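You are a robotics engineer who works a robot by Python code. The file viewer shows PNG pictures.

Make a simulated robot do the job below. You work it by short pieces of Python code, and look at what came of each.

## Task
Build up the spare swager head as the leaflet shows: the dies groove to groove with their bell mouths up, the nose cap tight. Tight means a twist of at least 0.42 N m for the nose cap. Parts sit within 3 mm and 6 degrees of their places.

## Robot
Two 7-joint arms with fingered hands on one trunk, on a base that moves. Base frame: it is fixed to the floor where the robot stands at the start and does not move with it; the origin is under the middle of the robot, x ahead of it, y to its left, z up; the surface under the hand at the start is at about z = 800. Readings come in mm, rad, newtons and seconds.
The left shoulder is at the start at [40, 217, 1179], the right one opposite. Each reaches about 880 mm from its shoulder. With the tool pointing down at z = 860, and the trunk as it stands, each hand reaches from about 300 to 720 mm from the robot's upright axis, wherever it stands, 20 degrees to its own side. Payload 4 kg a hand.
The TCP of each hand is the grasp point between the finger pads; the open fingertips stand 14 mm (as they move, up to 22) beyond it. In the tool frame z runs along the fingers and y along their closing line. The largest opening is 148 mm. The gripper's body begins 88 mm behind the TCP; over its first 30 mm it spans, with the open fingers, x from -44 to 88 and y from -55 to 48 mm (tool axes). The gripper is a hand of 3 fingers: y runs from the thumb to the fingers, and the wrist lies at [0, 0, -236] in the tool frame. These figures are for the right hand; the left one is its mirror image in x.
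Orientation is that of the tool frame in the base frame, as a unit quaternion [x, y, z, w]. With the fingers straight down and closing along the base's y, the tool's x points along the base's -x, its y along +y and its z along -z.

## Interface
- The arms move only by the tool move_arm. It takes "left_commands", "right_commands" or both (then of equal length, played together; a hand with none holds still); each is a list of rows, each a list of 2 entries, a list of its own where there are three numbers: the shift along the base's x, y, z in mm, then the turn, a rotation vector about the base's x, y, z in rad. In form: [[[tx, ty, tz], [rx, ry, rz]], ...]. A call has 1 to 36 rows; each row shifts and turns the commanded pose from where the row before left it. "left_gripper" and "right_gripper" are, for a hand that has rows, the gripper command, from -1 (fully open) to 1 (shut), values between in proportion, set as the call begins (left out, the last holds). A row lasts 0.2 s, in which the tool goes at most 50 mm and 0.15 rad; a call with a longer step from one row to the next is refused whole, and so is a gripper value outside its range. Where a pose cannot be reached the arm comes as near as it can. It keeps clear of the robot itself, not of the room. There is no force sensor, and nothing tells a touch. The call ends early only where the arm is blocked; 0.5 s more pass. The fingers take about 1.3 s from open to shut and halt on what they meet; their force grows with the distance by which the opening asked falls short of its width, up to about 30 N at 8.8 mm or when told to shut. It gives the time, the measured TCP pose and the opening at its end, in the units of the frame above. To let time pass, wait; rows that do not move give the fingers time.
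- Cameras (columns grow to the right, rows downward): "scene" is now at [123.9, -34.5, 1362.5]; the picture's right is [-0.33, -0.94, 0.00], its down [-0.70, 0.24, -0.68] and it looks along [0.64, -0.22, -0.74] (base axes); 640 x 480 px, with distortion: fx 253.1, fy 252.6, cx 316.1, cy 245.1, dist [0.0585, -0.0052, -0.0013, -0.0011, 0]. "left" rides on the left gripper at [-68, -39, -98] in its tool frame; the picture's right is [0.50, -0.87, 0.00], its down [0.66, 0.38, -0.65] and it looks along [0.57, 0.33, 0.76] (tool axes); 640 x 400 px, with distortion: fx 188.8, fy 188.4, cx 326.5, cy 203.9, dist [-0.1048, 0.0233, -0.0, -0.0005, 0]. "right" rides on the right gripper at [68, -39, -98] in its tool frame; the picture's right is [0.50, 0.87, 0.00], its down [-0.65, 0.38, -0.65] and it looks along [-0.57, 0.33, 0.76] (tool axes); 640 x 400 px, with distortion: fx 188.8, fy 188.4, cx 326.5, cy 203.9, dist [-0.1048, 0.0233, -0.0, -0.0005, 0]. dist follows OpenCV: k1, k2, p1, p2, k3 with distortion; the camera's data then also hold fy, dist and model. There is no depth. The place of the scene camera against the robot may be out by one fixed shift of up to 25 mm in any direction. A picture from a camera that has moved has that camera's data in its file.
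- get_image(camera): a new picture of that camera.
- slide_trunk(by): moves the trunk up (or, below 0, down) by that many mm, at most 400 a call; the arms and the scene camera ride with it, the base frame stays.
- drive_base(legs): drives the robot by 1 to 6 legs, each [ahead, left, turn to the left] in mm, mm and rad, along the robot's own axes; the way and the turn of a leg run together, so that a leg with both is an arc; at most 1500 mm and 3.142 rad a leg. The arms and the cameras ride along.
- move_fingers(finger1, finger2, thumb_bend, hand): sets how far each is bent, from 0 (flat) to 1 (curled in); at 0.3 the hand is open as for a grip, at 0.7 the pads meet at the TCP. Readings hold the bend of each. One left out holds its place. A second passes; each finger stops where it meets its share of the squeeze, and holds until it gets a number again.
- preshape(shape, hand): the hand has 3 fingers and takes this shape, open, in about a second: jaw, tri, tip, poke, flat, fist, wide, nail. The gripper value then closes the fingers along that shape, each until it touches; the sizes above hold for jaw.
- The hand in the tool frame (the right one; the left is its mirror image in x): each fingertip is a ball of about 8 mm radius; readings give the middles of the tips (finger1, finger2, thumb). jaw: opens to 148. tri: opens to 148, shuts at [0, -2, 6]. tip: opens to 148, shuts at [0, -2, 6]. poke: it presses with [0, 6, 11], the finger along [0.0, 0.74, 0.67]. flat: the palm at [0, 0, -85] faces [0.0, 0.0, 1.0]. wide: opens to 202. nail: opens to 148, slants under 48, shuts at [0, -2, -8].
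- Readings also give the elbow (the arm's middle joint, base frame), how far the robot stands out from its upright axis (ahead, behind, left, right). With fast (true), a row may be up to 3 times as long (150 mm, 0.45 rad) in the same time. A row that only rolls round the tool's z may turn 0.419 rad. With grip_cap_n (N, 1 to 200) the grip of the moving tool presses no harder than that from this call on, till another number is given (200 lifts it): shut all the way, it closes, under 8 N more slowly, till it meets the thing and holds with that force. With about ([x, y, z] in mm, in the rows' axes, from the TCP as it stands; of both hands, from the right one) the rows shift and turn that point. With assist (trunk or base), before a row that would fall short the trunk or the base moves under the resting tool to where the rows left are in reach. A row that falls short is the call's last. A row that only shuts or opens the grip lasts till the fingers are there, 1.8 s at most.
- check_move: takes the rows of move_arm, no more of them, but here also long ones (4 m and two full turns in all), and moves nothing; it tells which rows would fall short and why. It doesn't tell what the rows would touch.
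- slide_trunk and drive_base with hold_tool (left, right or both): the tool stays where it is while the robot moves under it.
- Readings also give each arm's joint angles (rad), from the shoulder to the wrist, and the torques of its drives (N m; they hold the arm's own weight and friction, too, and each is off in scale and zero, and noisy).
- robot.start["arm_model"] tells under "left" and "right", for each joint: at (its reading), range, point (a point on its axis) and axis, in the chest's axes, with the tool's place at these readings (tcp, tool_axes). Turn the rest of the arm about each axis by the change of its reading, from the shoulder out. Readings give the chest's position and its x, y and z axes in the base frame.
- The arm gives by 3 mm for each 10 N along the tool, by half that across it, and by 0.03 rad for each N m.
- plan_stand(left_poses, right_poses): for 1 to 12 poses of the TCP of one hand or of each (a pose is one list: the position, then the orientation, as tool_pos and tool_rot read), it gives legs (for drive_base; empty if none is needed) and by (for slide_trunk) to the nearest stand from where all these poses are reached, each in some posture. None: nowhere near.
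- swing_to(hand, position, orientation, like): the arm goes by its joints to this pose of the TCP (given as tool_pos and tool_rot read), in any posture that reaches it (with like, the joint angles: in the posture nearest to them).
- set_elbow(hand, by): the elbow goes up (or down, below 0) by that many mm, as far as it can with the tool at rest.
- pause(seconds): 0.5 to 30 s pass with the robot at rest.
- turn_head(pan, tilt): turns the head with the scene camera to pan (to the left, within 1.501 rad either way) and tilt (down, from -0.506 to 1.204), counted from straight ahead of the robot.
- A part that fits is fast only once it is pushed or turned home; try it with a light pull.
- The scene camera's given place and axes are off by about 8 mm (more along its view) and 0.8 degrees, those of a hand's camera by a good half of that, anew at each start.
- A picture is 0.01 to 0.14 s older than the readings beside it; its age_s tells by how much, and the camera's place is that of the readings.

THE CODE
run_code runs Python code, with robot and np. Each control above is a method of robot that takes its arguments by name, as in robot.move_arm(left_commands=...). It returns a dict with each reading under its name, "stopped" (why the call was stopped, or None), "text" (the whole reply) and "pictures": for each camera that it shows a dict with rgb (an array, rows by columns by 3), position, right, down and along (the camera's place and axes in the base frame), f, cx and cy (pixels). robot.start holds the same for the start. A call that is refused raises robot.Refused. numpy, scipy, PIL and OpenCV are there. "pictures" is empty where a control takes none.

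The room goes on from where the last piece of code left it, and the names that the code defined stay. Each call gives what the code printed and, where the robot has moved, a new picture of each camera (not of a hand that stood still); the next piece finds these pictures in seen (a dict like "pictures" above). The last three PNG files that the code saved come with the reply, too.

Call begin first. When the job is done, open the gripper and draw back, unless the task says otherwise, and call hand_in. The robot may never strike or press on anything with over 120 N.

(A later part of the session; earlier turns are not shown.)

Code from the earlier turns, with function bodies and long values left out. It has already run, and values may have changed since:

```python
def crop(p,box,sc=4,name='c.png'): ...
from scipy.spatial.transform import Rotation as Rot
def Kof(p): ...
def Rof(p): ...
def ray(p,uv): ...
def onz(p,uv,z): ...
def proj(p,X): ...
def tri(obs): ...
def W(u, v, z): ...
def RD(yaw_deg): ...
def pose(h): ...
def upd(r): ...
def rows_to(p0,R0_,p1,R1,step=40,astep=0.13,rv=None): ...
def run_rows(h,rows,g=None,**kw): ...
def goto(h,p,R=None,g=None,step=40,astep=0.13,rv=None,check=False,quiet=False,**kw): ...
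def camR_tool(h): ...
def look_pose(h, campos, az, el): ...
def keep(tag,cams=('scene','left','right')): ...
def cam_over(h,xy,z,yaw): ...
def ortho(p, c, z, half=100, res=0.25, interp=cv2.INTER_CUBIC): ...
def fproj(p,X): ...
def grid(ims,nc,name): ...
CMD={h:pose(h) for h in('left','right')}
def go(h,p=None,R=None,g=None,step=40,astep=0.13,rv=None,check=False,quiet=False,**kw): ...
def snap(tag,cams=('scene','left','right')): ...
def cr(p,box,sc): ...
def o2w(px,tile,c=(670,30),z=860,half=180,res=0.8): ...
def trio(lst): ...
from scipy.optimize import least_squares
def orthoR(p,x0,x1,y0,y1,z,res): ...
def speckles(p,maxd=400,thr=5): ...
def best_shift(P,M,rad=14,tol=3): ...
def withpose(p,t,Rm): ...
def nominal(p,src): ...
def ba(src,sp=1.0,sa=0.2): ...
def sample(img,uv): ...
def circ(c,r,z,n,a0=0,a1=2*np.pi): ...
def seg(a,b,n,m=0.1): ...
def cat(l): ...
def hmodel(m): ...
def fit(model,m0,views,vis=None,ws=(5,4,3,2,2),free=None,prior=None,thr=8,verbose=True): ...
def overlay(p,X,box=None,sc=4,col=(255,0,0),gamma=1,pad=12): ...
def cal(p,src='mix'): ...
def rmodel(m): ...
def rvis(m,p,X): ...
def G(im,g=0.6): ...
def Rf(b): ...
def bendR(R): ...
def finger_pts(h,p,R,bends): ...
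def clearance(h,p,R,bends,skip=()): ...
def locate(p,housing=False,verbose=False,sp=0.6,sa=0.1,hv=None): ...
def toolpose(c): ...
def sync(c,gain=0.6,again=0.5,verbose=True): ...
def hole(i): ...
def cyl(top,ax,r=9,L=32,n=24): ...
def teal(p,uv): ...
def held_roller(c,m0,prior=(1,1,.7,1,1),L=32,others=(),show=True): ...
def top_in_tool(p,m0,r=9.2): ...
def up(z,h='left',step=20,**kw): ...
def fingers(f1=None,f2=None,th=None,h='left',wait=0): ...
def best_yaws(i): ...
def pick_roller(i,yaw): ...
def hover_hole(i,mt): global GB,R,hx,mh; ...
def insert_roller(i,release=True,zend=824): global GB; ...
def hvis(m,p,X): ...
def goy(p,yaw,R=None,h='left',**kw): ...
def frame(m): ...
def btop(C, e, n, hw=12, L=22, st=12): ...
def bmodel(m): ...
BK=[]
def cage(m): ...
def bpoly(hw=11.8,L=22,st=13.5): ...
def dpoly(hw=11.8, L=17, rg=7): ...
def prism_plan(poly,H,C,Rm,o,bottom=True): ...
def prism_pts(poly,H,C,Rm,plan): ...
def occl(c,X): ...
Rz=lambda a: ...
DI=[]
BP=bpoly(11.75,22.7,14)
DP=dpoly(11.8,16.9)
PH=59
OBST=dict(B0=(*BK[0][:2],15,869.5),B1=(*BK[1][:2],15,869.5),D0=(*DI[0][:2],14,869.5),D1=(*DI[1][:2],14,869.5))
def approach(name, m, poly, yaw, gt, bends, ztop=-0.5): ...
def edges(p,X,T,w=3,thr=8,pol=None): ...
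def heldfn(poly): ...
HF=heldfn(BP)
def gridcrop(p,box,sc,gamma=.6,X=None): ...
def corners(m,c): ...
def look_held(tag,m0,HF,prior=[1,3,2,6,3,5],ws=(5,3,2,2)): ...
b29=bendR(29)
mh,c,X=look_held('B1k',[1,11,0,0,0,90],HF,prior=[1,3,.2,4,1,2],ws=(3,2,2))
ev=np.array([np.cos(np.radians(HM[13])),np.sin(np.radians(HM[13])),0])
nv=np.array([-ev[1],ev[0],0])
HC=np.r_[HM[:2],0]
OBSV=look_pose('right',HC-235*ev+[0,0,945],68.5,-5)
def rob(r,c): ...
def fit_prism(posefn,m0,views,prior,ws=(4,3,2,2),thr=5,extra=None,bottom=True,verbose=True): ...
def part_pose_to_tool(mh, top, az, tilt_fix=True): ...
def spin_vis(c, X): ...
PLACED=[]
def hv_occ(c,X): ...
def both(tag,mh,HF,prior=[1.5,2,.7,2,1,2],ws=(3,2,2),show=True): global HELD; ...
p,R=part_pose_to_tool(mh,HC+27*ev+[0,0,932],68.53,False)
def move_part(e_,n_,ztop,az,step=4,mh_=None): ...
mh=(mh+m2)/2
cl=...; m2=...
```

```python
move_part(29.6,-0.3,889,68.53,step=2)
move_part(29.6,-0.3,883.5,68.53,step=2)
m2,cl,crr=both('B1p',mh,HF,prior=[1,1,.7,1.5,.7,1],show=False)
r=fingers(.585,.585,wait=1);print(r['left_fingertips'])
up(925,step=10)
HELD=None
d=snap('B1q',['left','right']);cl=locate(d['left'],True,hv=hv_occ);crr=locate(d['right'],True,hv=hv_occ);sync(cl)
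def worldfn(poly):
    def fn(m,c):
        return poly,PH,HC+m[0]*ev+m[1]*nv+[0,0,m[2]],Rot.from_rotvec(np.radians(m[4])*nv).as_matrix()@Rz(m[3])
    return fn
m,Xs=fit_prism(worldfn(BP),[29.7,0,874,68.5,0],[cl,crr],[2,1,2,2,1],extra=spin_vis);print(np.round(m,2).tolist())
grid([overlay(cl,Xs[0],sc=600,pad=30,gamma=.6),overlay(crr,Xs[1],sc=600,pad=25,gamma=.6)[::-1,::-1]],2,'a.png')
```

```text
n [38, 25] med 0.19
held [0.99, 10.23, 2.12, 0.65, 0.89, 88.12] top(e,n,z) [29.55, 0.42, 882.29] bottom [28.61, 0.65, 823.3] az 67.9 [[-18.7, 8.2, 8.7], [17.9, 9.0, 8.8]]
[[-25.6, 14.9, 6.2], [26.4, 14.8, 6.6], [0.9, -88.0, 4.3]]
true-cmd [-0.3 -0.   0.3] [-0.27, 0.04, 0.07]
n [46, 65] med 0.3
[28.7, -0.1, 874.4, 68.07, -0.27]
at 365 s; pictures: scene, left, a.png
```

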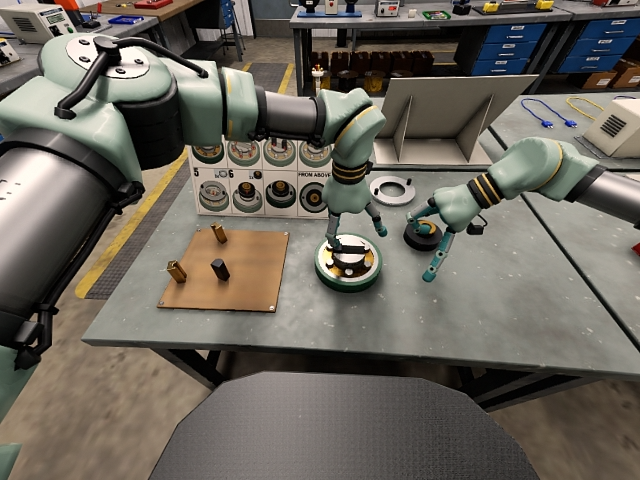

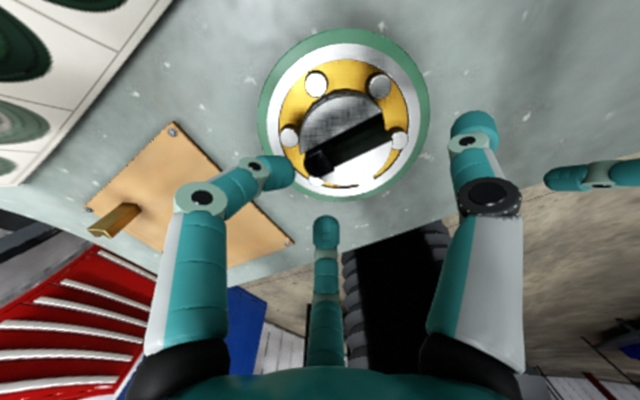

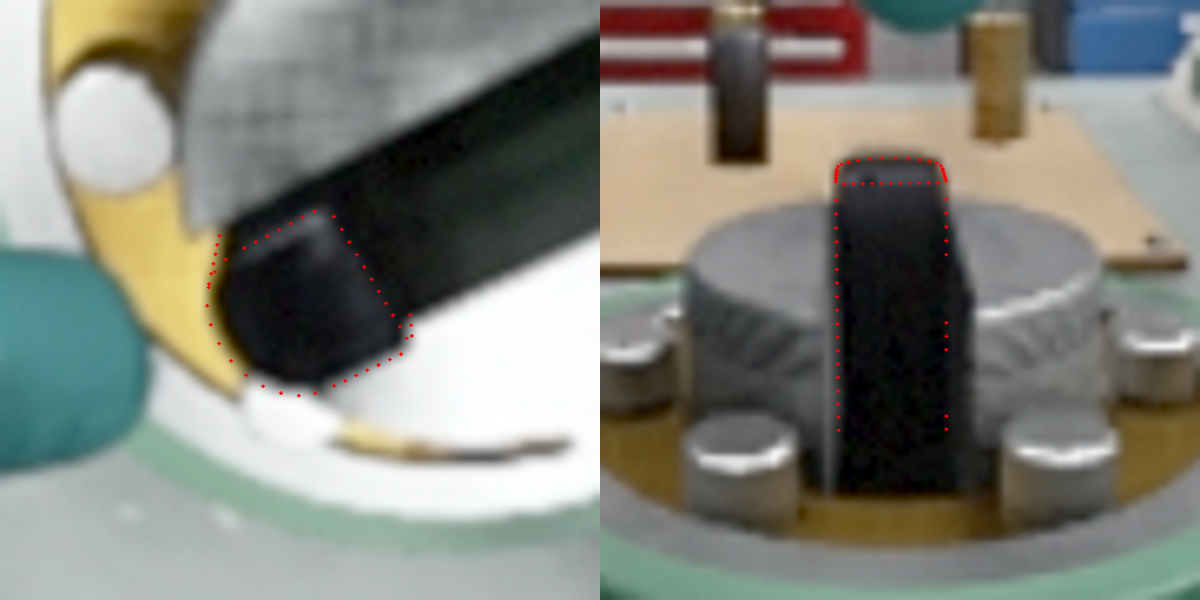

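```python
PLACED=[(HC+28.7*ev,11.4,874.4)];OBST.pop('B1')
up(935)
OBSV2=look_pose('right',HC-275*ev+[0,0,950],68.5,-5);go('right',*OBSV2)
mm,it=approach('B0',BK[0],BP,48.6,(0,10.1),(b29,b29,.45),ztop=0.5)
```

```text
right at [ 521.2 -397.8  933.6] err [-2.5 -0.  -0.6] ang [ 0.2  0.1 -0.1] w 168.0 q7 0.607
clearance (35.757113961096486, 'D1')
true-cmd [-1.4  0.6  0.8] [0.04, 0.11, -0.25]
n [74] med 0.17
delta [-0.2 -0.1 -0.  -0.4]
true-cmd [ 0.   0.7 -1.2] [0.05, 0.1, -0.3]
n [75] med 0.29
delta [-0.1 -0.3 -0.  -0. ] in tool [ 0.9  9.5 -0.7] [[-25.6, 14.9, 6.2], [26.4, 14.8, 6.6], [0.0, -54.1, 5.3]]
at 374 s; pictures: scene, right, left, a.png
```

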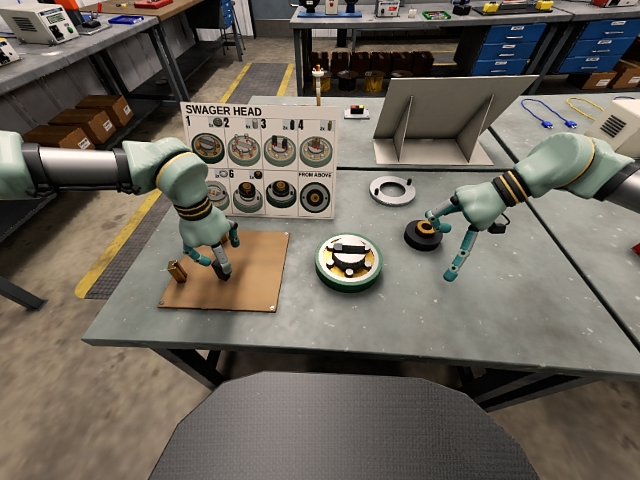

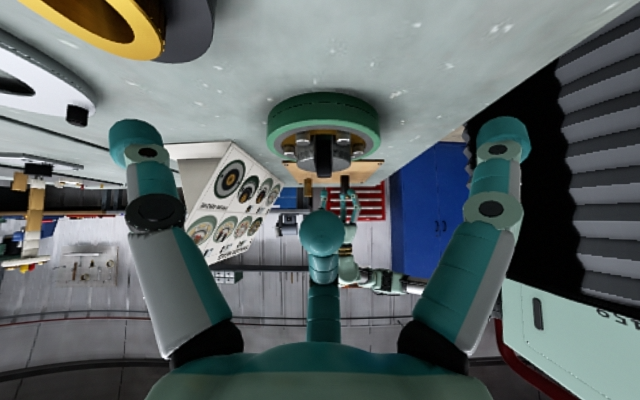

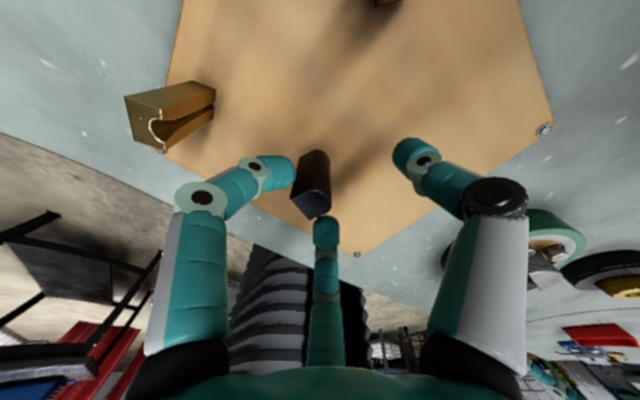

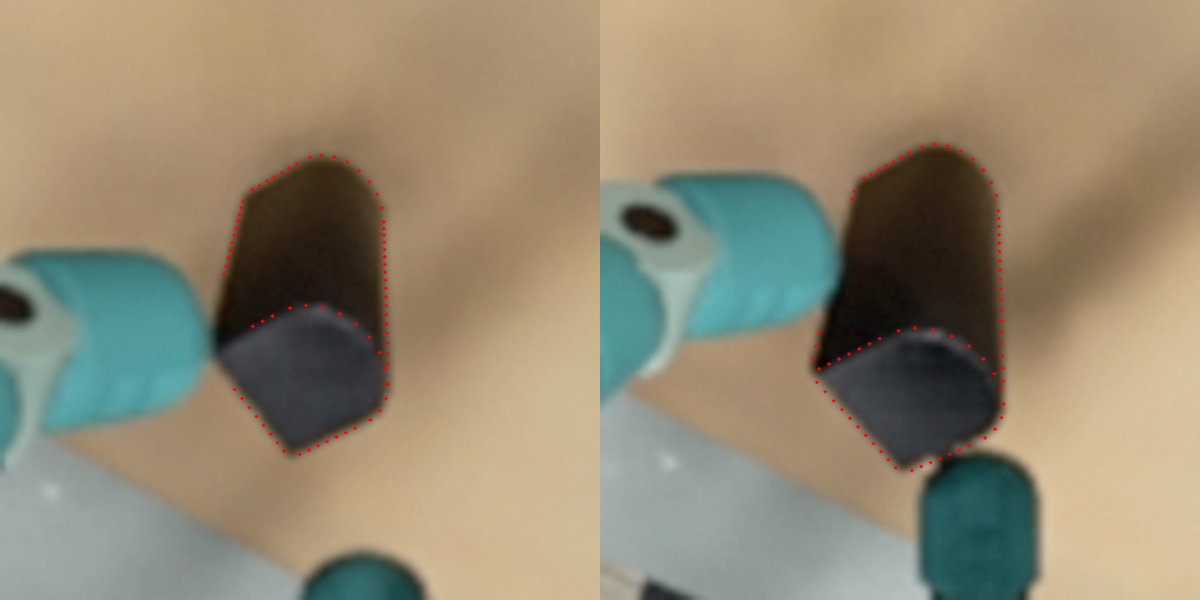

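```python
def pinch_lift(tag,it,az,HF):
    yv=CMD['left'][1].apply([0,1,0]);yv[2]=0
    r=fingers(.69,.69,wait=1.8);print(r['left_fingertips'])
    m1,c1,X1=look_held(tag+'j',[it[0],it[1]-1.5,it[2],-1,0,az],HF,prior=[1,3,.4,4,1,2],ws=(3,2,2))
    go('left',CMD['left'][0]+yv*1.2,quiet=True)
    go('left',CMD['left'][0]+[0,0,10],step=2.5,quiet=True)
    m,c,X=look_held(tag+'k',[it[0],it[1]-2.2,it[2]+.3,0,0,az],HF,prior=[1,3,.4,4,1,2],ws=(3,2,2))
    grid([gridcrop(c1,(270,130,370,230),6,X=X1),gridcrop(c,(270,130,370,230),6,X=X)],2,'a.png')
    return m
mh=pinch_lift('B0',it,-90,HF)
```

```text
[[-17.4, 9.7, 9.2], [17.7, 8.6, 10.0], [0.0, -54.1, 5.3]]
n [68] med 0.15
[0.59, 7.36, -0.48, -1.48, -0.31, -90.19] top [637.3  45.6 868.9] low z 809.6 [[-17.4, 9.7, 9.2], [17.7, 8.6, 10.0], [0.0, -54.1, 5.3]]
n [66] med 0.19
[0.08, 6.98, -0.0, -1.5, 0.05, -90.69] top [637.9  45.4 878.2] low z 818.9 [[-17.4, 9.7, 9.2], [17.7, 8.6, 10.0], [0.0, -54.1, 5.3]]
at 379 s; pictures: scene, left, a.png
```

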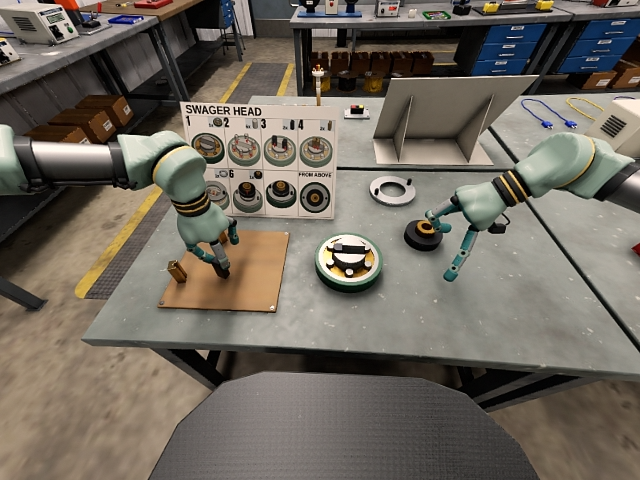

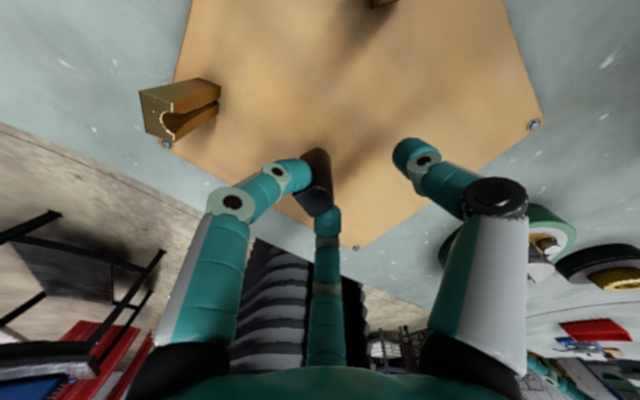

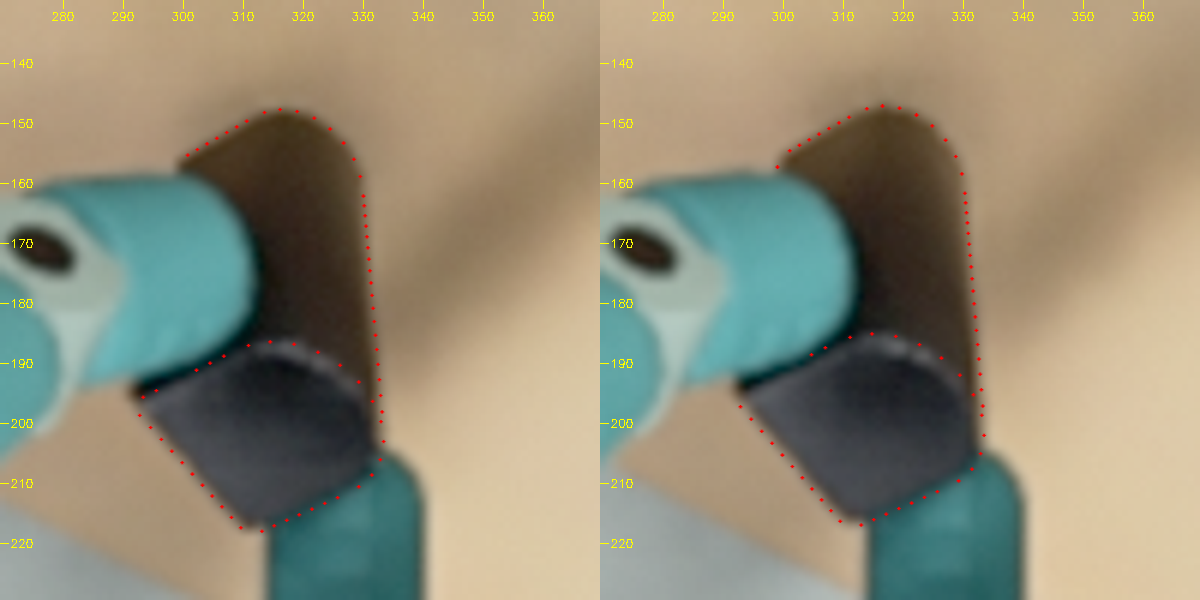

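```python
OBST.pop('B0')
up(955,step=15)
p,R=part_pose_to_tool(mh,HC-27*ev+[0,0,955],248.53,False)
goy(p,-21.5,R=R,step=20,astep=0.1)
move_part(-27,0,934,248.53,step=6)
upd(robot.pause(seconds=0.5))
m2,cl,crr=both('B0m',mh,HF,prior=[1,1,.5,1.5,.7,1]);sync(cl,.9)
mh=(mh+m2)/2
move_part(-27,0,929,248.53)
m2,cl,crr=both('B0n',mh,HF,prior=[1,1,.5,1.5,.7,1]);sync(cl,.8)
```

```text
left at [ 565.9 -292.2  955.5] err [-0.2 -3.   0.5] ang [-0.1 -0.   0.3] w 50.5 q7 -0.897
n [65, 40] med 0.2
held [0.24, 7.0, 1.1, -1.81, -0.31, -91.27] top(e,n,z) [-28.04, -1.08, 933.08] bottom [-26.28, -1.53, 874.1] az -111.7 [[-17.4, 9.7, 9.2], [17.7, 8.6, 10.0]]
true-cmd [ 0.8 -1.4  0.2] [-0.14, -0.06, 0.35]
n [66, 33] med 0.22
held [0.36, 7.06, 1.26, -1.71, -0.58, -91.36] top(e,n,z) [-27.27, -0.15, 929.57] bottom [-25.6, -0.23, 870.59] az -111.8 [[-17.4, 9.7, 9.2], [17.7, 8.6, 10.0]]
true-cmd [ 0.2 -0.4  1.3] [0.04, 0.35, 0.03]
at 387 s; pictures: scene, left, a.png
```

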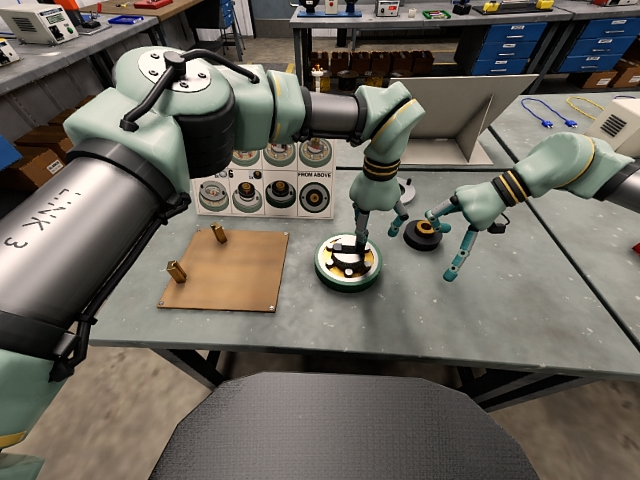

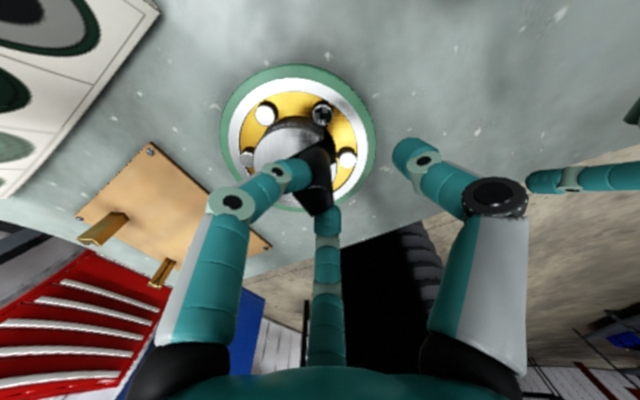

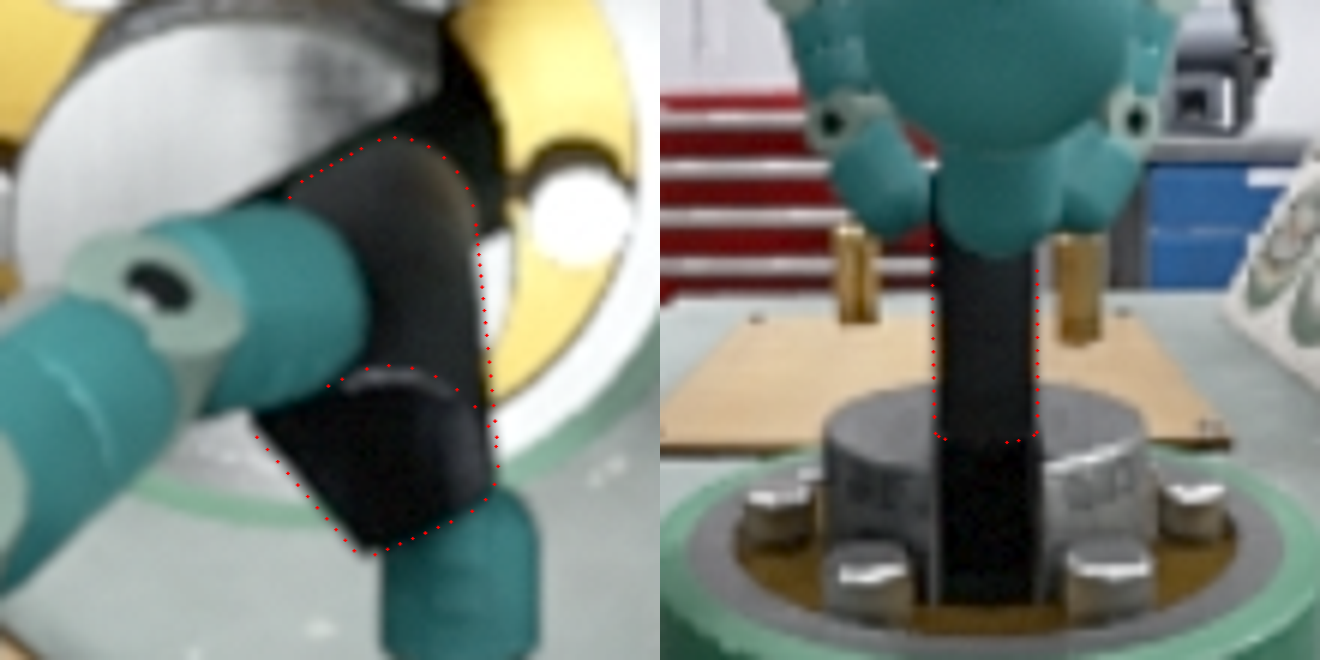

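```python
mh=(mh+m2)/2;mh[5]=-90.7
for zt_ in (918,903,890):
    move_part(-28,0,zt_,248.53)
    m2,cl,crr=both('B0o',mh,HF,prior=[1,1,.7,1.5,.7,1]);sync(cl,.4)
    if np.linalg.norm(m2[:3]-mh[:3])>1.8 or toolpose(cl)[0][2]-CMD['left'][0][2]>1.5: print('HOLD');break
```

```text
n [56, 26] med 0.25
held [0.48, 7.09, 1.57, -1.62, -0.52, -90.99] top(e,n,z) [-27.66, 0.33, 916.66] bottom [-26.11, 0.3, 857.68] az -112.0 [[-17.4, 9.7, 9.2], [17.7, 8.6, 10.0]]
true-cmd [-0.   0.3 -0.7] [-0.05, 0.16, -0.19]
n [55, 24] med 0.3
held [0.27, 6.88, 1.61, -1.9, -0.62, -90.78] top(e,n,z) [-28.06, 0.62, 902.82] bottom [-26.19, 0.58, 843.85] az -111.7 [[-18.0, 8.7, 10.3], [17.7, 8.6, 10.0]]
true-cmd [-0.5  0.3  0.5] [0.0, 0.23, -0.14]
n [54, 15] med 0.3
held [-0.19, 6.61, 1.55, -1.84, -0.83, -90.49] top(e,n,z) [-28.72, 0.23, 889.05] bottom [-26.39, -0.38, 830.1] az -111.1 [[-18.0, 8.7, 10.3], [17.7, 8.6, 10.0]]
true-cmd [-0.7 -0.1 -0.4] [0.33, -0.29, 0.19]
at 391 s; pictures: scene, left, a.png
```

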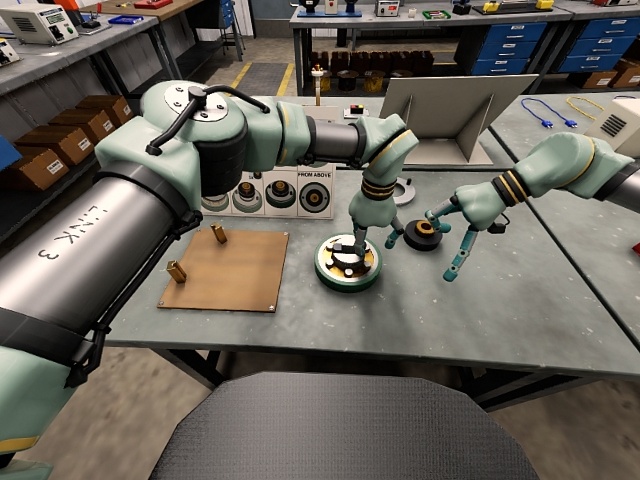

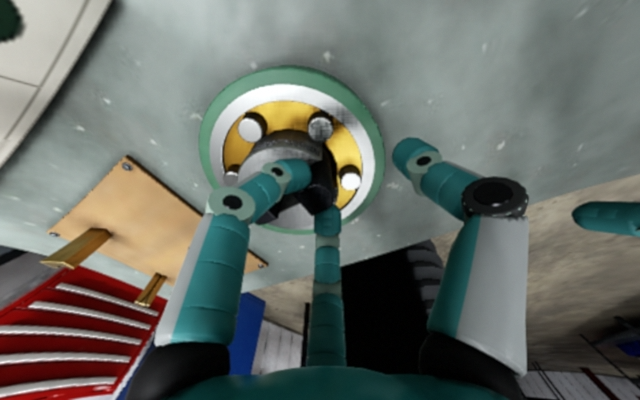

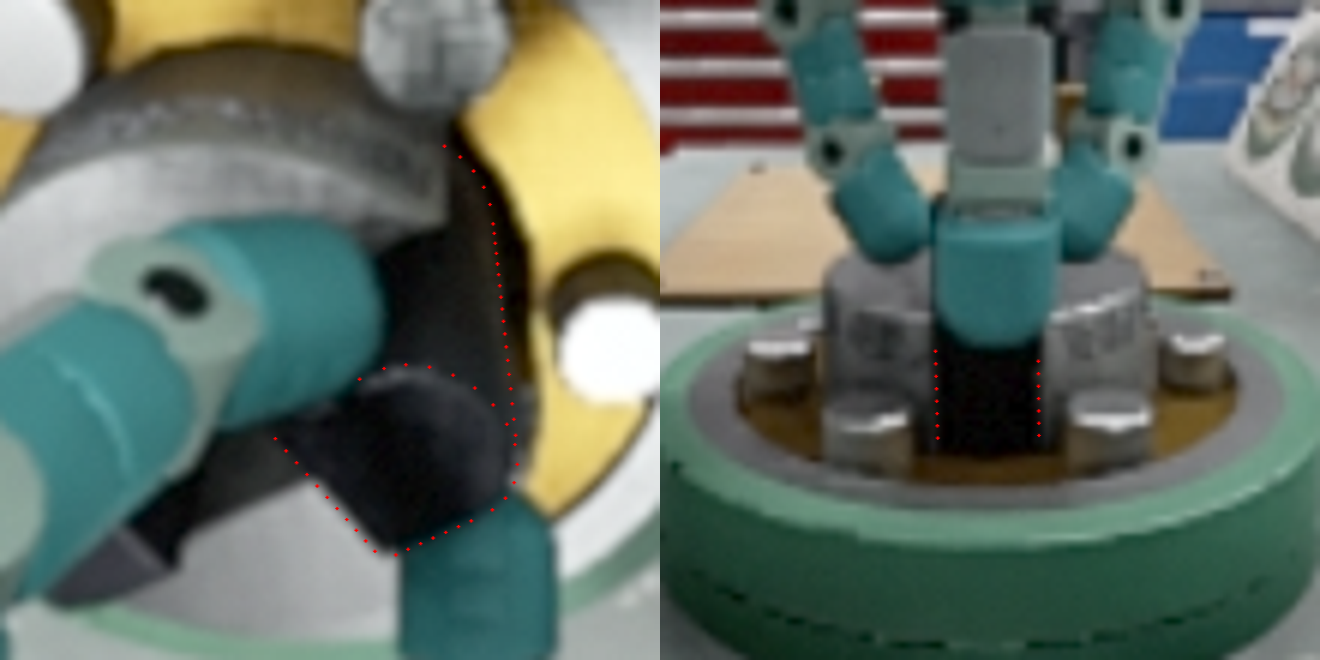

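```python
move_part(-31.5,0,889.5,248.53,step=1.5)
move_part(-31.5,0,885,248.53,step=2)
m2,cl,crr=both('B0p',mh,HF,prior=[1,1,.7,1.5,.7,1],show=False)
r=fingers(.585,.585,wait=1);print(r['left_fingertips'])
up(925,step=10)
HELD=None;PLACED.append((HC-29.8*ev,11.4,874.4))
fingers(.3,.3,.3)
VS=[]
for k,(y,e_) in enumerate([(-21.5,0),(38.5,0),(98.5,0),(188.5,0)]):
    goy(HC+e_*ev+[0,0,915],y,quiet=True);d=snap('BB%d'%k,['left']);c=locate(d['left'],True,hv=hv_occ);sync(c);VS.append(c)
ims=[];PL=list(PLACED)
for i,m0 in enumerate(([28.7,0,874.4,68.5,0],[-29.8,0,874.4,248.5,0])):
    PLACED=[PL[1-i]]
    m,Xs=fit_prism(worldfn(BP),m0,VS,[2,1,1,2,1],extra=spin_vis,thr=3);print(np.round(m,2).tolist())
    ims+=[overlay(c,X,sc=380,pad=12,gamma=.5) for c,X in zip(VS,Xs)];PL[i]=(HC+m[0]*ev,11.4,874.4)
PLACED=PL
grid(ims,4,'a.png')
```

```text
n [46, 9] med 0.27
held [-0.45, 6.32, 1.27, 1.3, -0.17, -90.72] top(e,n,z) [-31.8, -0.79, 884.57] bottom [-33.25, -0.72, 825.59] az -111.3 [[-18.0, 8.7, 10.3], [17.7, 8.6, 10.0]]
[[-26.5, 14.6, 6.3], [25.8, 14.6, 6.2], [0.0, -54.1, 5.3]]
true-cmd [ 1.1 -0.8 -0.3] [-0.09, -0.16, 0.21]
true-cmd [-0.5  1.8  0. ] [0.17, 0.28, -0.07]
true-cmd [-0.9  0.8  0.2] [0.35, -0.35, -0.05]
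true-cmd [-1.1  0.3  0.1] [0.29, -0.01, 0.11]
n [45, 59, 70, 62] med 0.38
[29.04, -0.57, 875.35, 67.19, 0.09]
n [57, 46, 67, 61] med 0.24
[-29.83, -0.27, 874.68, 248.75, -0.52]
at 406 s; pictures: scene, left, a.png
```

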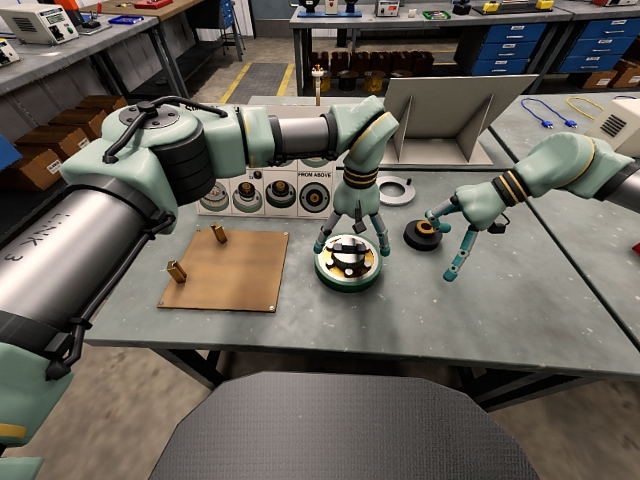

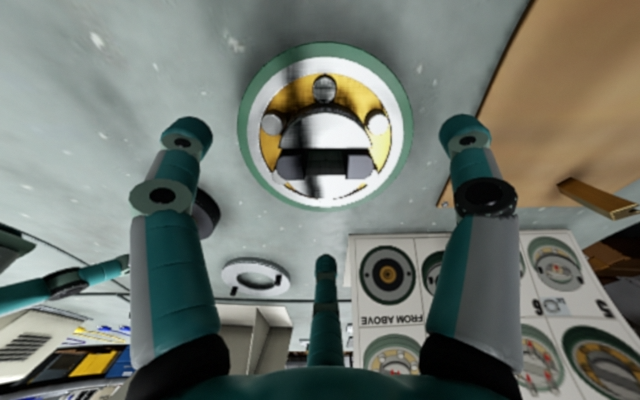

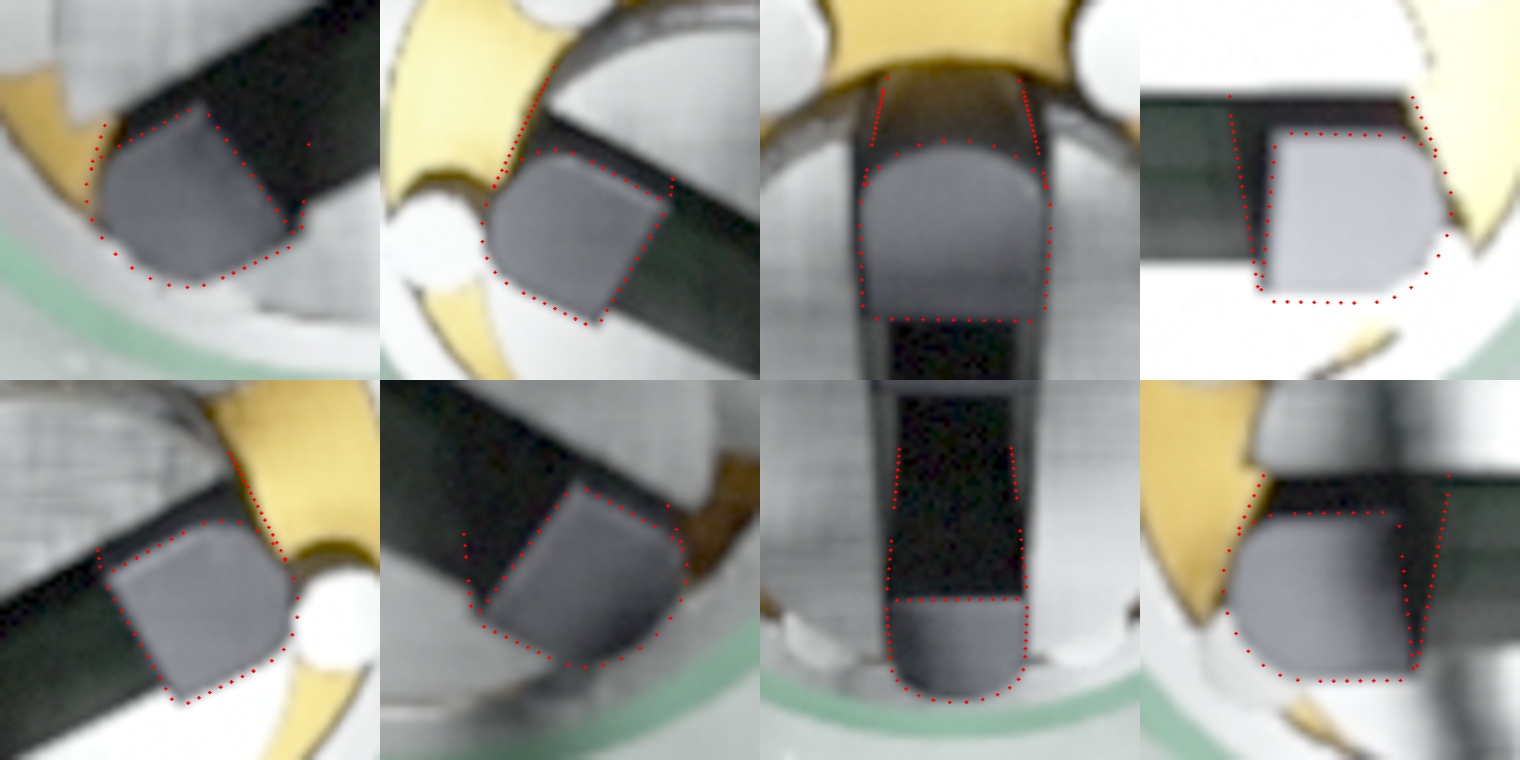

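```python
up(930)
mm,it=approach('D0',DI[0],DP,32.2,(0,11.5),(b29,b29,.4),ztop=0.5)
```

```text
clearance (104.20063793532982, 'D1')
true-cmd [-2.7 -0.9  0.2] [-0.02, 0.19, 0.24]
n [75] med 0.1
delta [-0.   0.3 -0.  -0. ]
true-cmd [ 0.2 -0.4  0.5] [0.13, 0.23, -0.14]
n [75] med 0.15
delta [-0.7 -0.2 -0.   0.3] in tool [ 0.7 12.1  1.1] [[-27.3, 15.4, 6.1], [26.0, 14.6, 6.4], [0.2, -65.2, 6.4]]
at 417 s; pictures: scene, left, a.png
```

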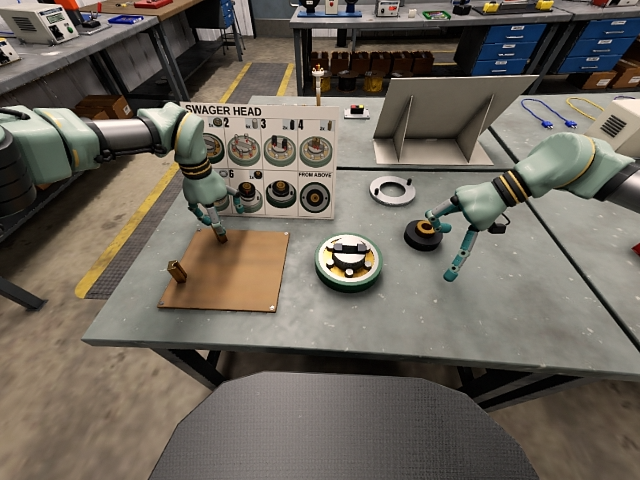

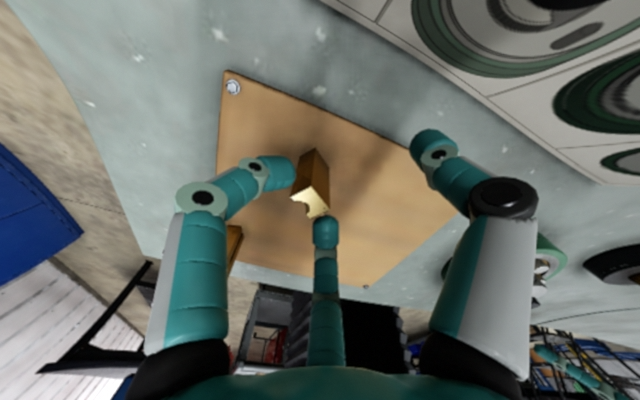

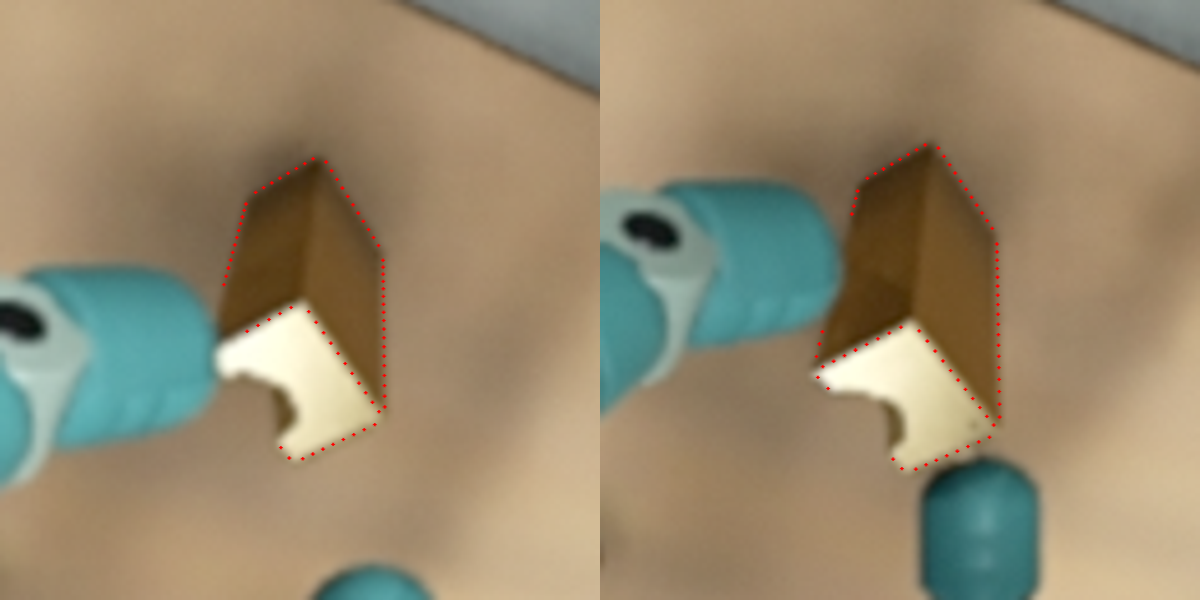

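```python
HD=heldfn(DP)
mh=pinch_lift('D0',it,90,HD)
```

```text
[[-18.0, 8.3, 8.6], [18.3, 9.7, 8.3], [0.2, -65.2, 6.4]]
n [64] med 0.13
[0.32, 8.99, 1.17, -2.48, -0.19, 90.86] top [763.3  40.9 869.6] low z 810.2 [[-18.0, 8.3, 8.6], [18.3, 9.7, 8.3], [0.2, -65.2, 6.4]]
n [63] med 0.12
[0.03, 9.11, 1.63, -0.61, 0.97, 90.86] top [762.5  41.8 878.3] low z 819.0 [[-18.0, 8.3, 8.6], [18.3, 9.7, 8.3], [0.2, -65.2, 6.4]]
at 422 s; pictures: scene, left, a.png
```

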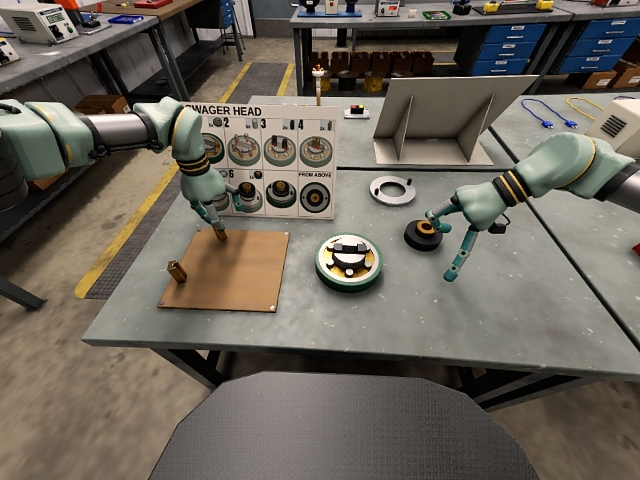

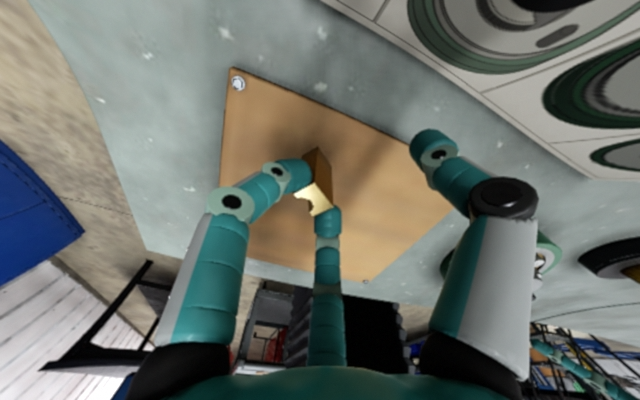

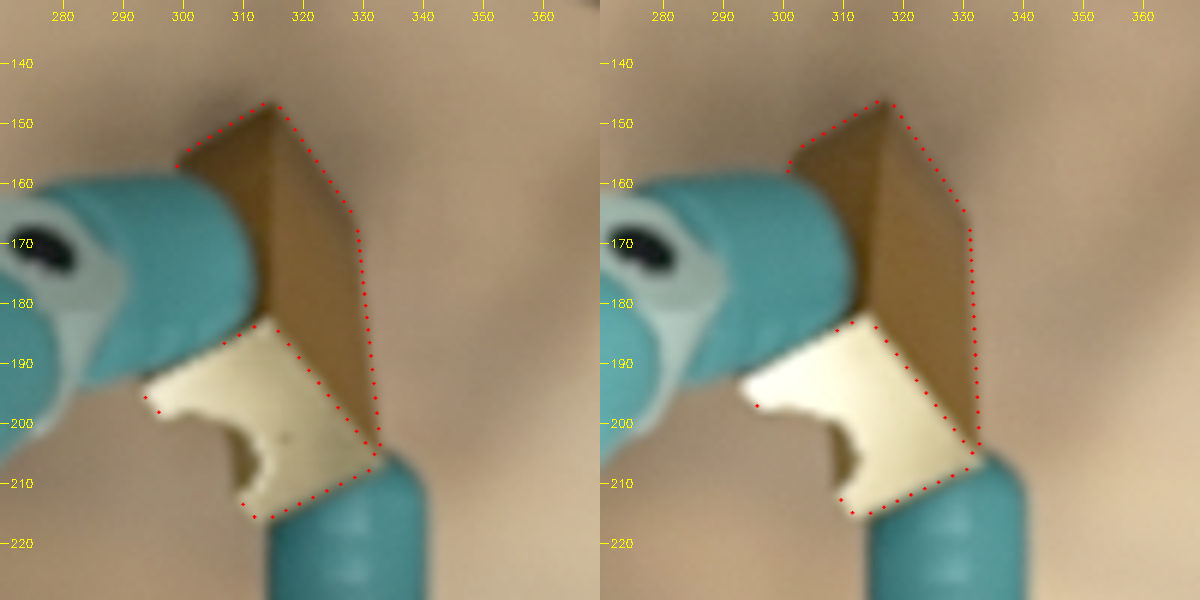

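```python
OBST.pop('D0')
a=np.radians(212)
OBS3=look_pose('right',HC+250*np.array([np.cos(a),np.sin(a),0])+[0,0,955],32,-3)
go('right',*OBS3,check=True)
go('right',*OBS3,step=20,astep=.08)
up(957,step=15)
p,R=part_pose_to_tool(mh,HC-3*ev+[0,0,957],68.53,False)
goy(p,-21.5,R=R,step=20,astep=0.1)
move_part(-3,0,939,68.53,step=6)
upd(robot.pause(seconds=0.5))
m2,cl,crr=both('D0m',mh,HD,prior=[1,1,.5,1.5,.7,1]);sync(cl,.9)
mh=(mh+m2)/2
move_part(-3,0,929,68.53)
m2,cl,crr=both('D0n',mh,HD,prior=[1,1,.5,1.5,.7,1]);sync(cl,.8)
```

```text
every row is in reach
right fingertips at the last pose, as now bent (base frame): [[388.0, -268.0, 911.0], [430.0, -348.0, 960.0], [482.0, -425.0, 911.0]]
right at [ 468.7 -322.8  943.2] err [-3.8  1.3 -0.4] ang [ 0.1  0.3 -0.2] w 168.0 q7 2.238
left at [ 572.9 -270.1  958.7] err [-0.9 -1.3  0.1] ang [-0.1 -0.1 -0.2] w 60.8 q7 -0.894
n [62, 69] med 0.19
held [-0.03, 9.12, 2.0, -0.69, 0.84, 90.69] top(e,n,z) [-2.39, -0.15, 937.89] bottom [-1.69, -0.31, 878.9] az 68.3 [[-18.0, 8.3, 8.6], [18.3, 9.7, 8.3]]
true-cmd [ 0.3  0.5 -0.7] [-0.01, 0.0, -0.08]
n [60, 57] med 0.2
held [-0.05, 9.11, 1.99, -0.5, 1.11, 90.85] top(e,n,z) [-2.77, -0.12, 929.0] bottom [-2.21, 0.02, 870.0] az 68.5 [[-18.0, 8.3, 8.6], [18.3, 9.7, 8.3]]
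true-cmd [0.1 0.2 0.2] [0.02, -0.07, -0.15]
at 433 s; pictures: scene, right, left, a.png
```

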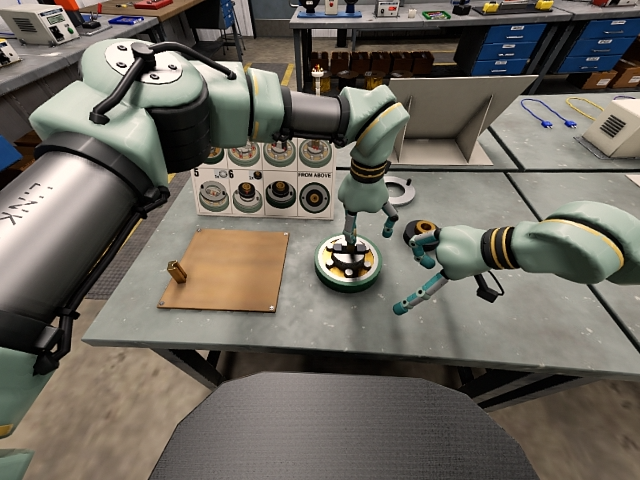

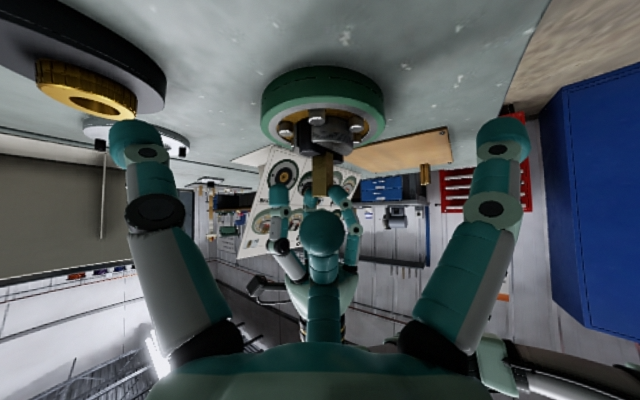

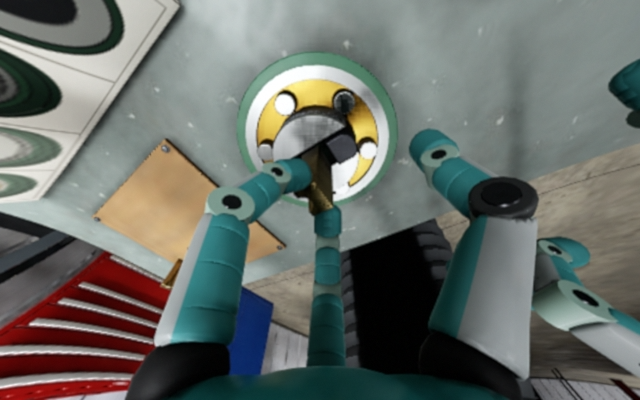

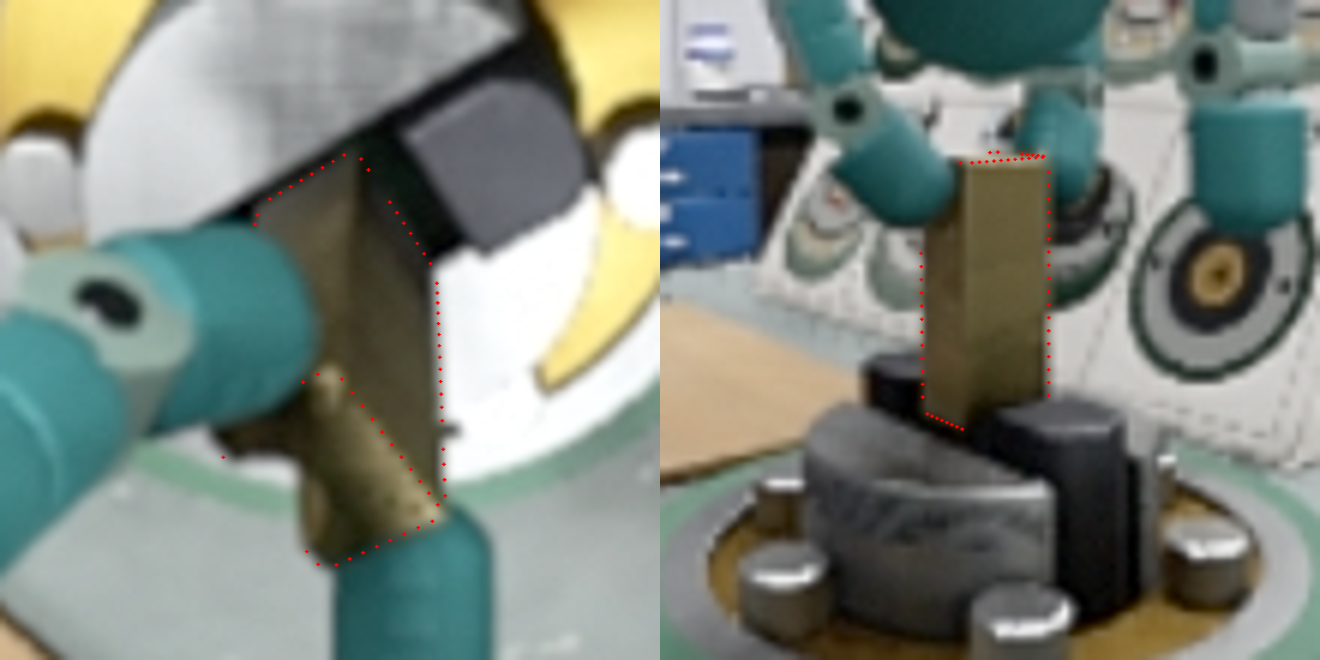

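```python
mh=(mh+m2)/2;okk=True
for e_,zt_ in ((-3,918),(-5,902),(-7,887),(-10.5,885)):
    move_part(e_,0,zt_,68.53,step=4 if zt_>886 else 1.2)
    m2,cl,crr=both('D0o',mh,HD,prior=[1,1,.7,1.5,.7,1]);sync(cl,.4)
    if np.linalg.norm(m2[:3]-mh[:3])>1.8 or toolpose(cl)[0][2]-CMD['left'][0][2]>1.5: print('HOLD');okk=False;break
```

```text
n [49, 43] med 0.2
held [-0.35, 8.94, 1.57, -0.4, 0.79, 90.79] top(e,n,z) [-3.36, -0.12, 918.89] bottom [-2.99, -0.34, 859.89] az 68.4 [[-18.0, 8.3, 8.6], [18.3, 9.7, 8.3]]
true-cmd [-0.3 -0.1  0.6] [-0.03, 0.03, -0.15]
n [38, 35] med 0.17
held [-0.12, 9.01, 2.04, -0.51, 1.03, 90.85] top(e,n,z) [-5.13, 0.18, 902.49] bottom [-4.62, 0.25, 843.5] az 68.5 [[-18.0, 8.3, 8.6], [18.3, 9.7, 8.3]]
true-cmd [-0.3  0.1  0.6] [0.01, 0.06, -0.11]
n [30, 24] med 0.22
held [0.5, 9.31, 2.92, -1.02, 1.34, 90.83] top(e,n,z) [-6.07, 0.65, 885.86] bottom [-5.02, 1.0, 826.87] az 68.5 [[-18.0, 8.3, 8.6], [18.3, 9.7, 8.3]]
true-cmd [ 0.1  0.7 -0.1] [0.0, 0.03, -0.09]
n [26, 20] med 0.21
held [0.54, 9.35, 2.87, -1.53, 1.17, 91.03] top(e,n,z) [-9.49, 0.82, 883.8] bottom [-7.91, 0.97, 824.82] az 68.7 [[-18.0, 8.3, 8.6], [18.3, 9.7, 8.3]]
true-cmd [ 0.   0.8 -0.2] [-0.0, 0.01, -0.07]
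at 438 s; pictures: scene, left, a.png
```

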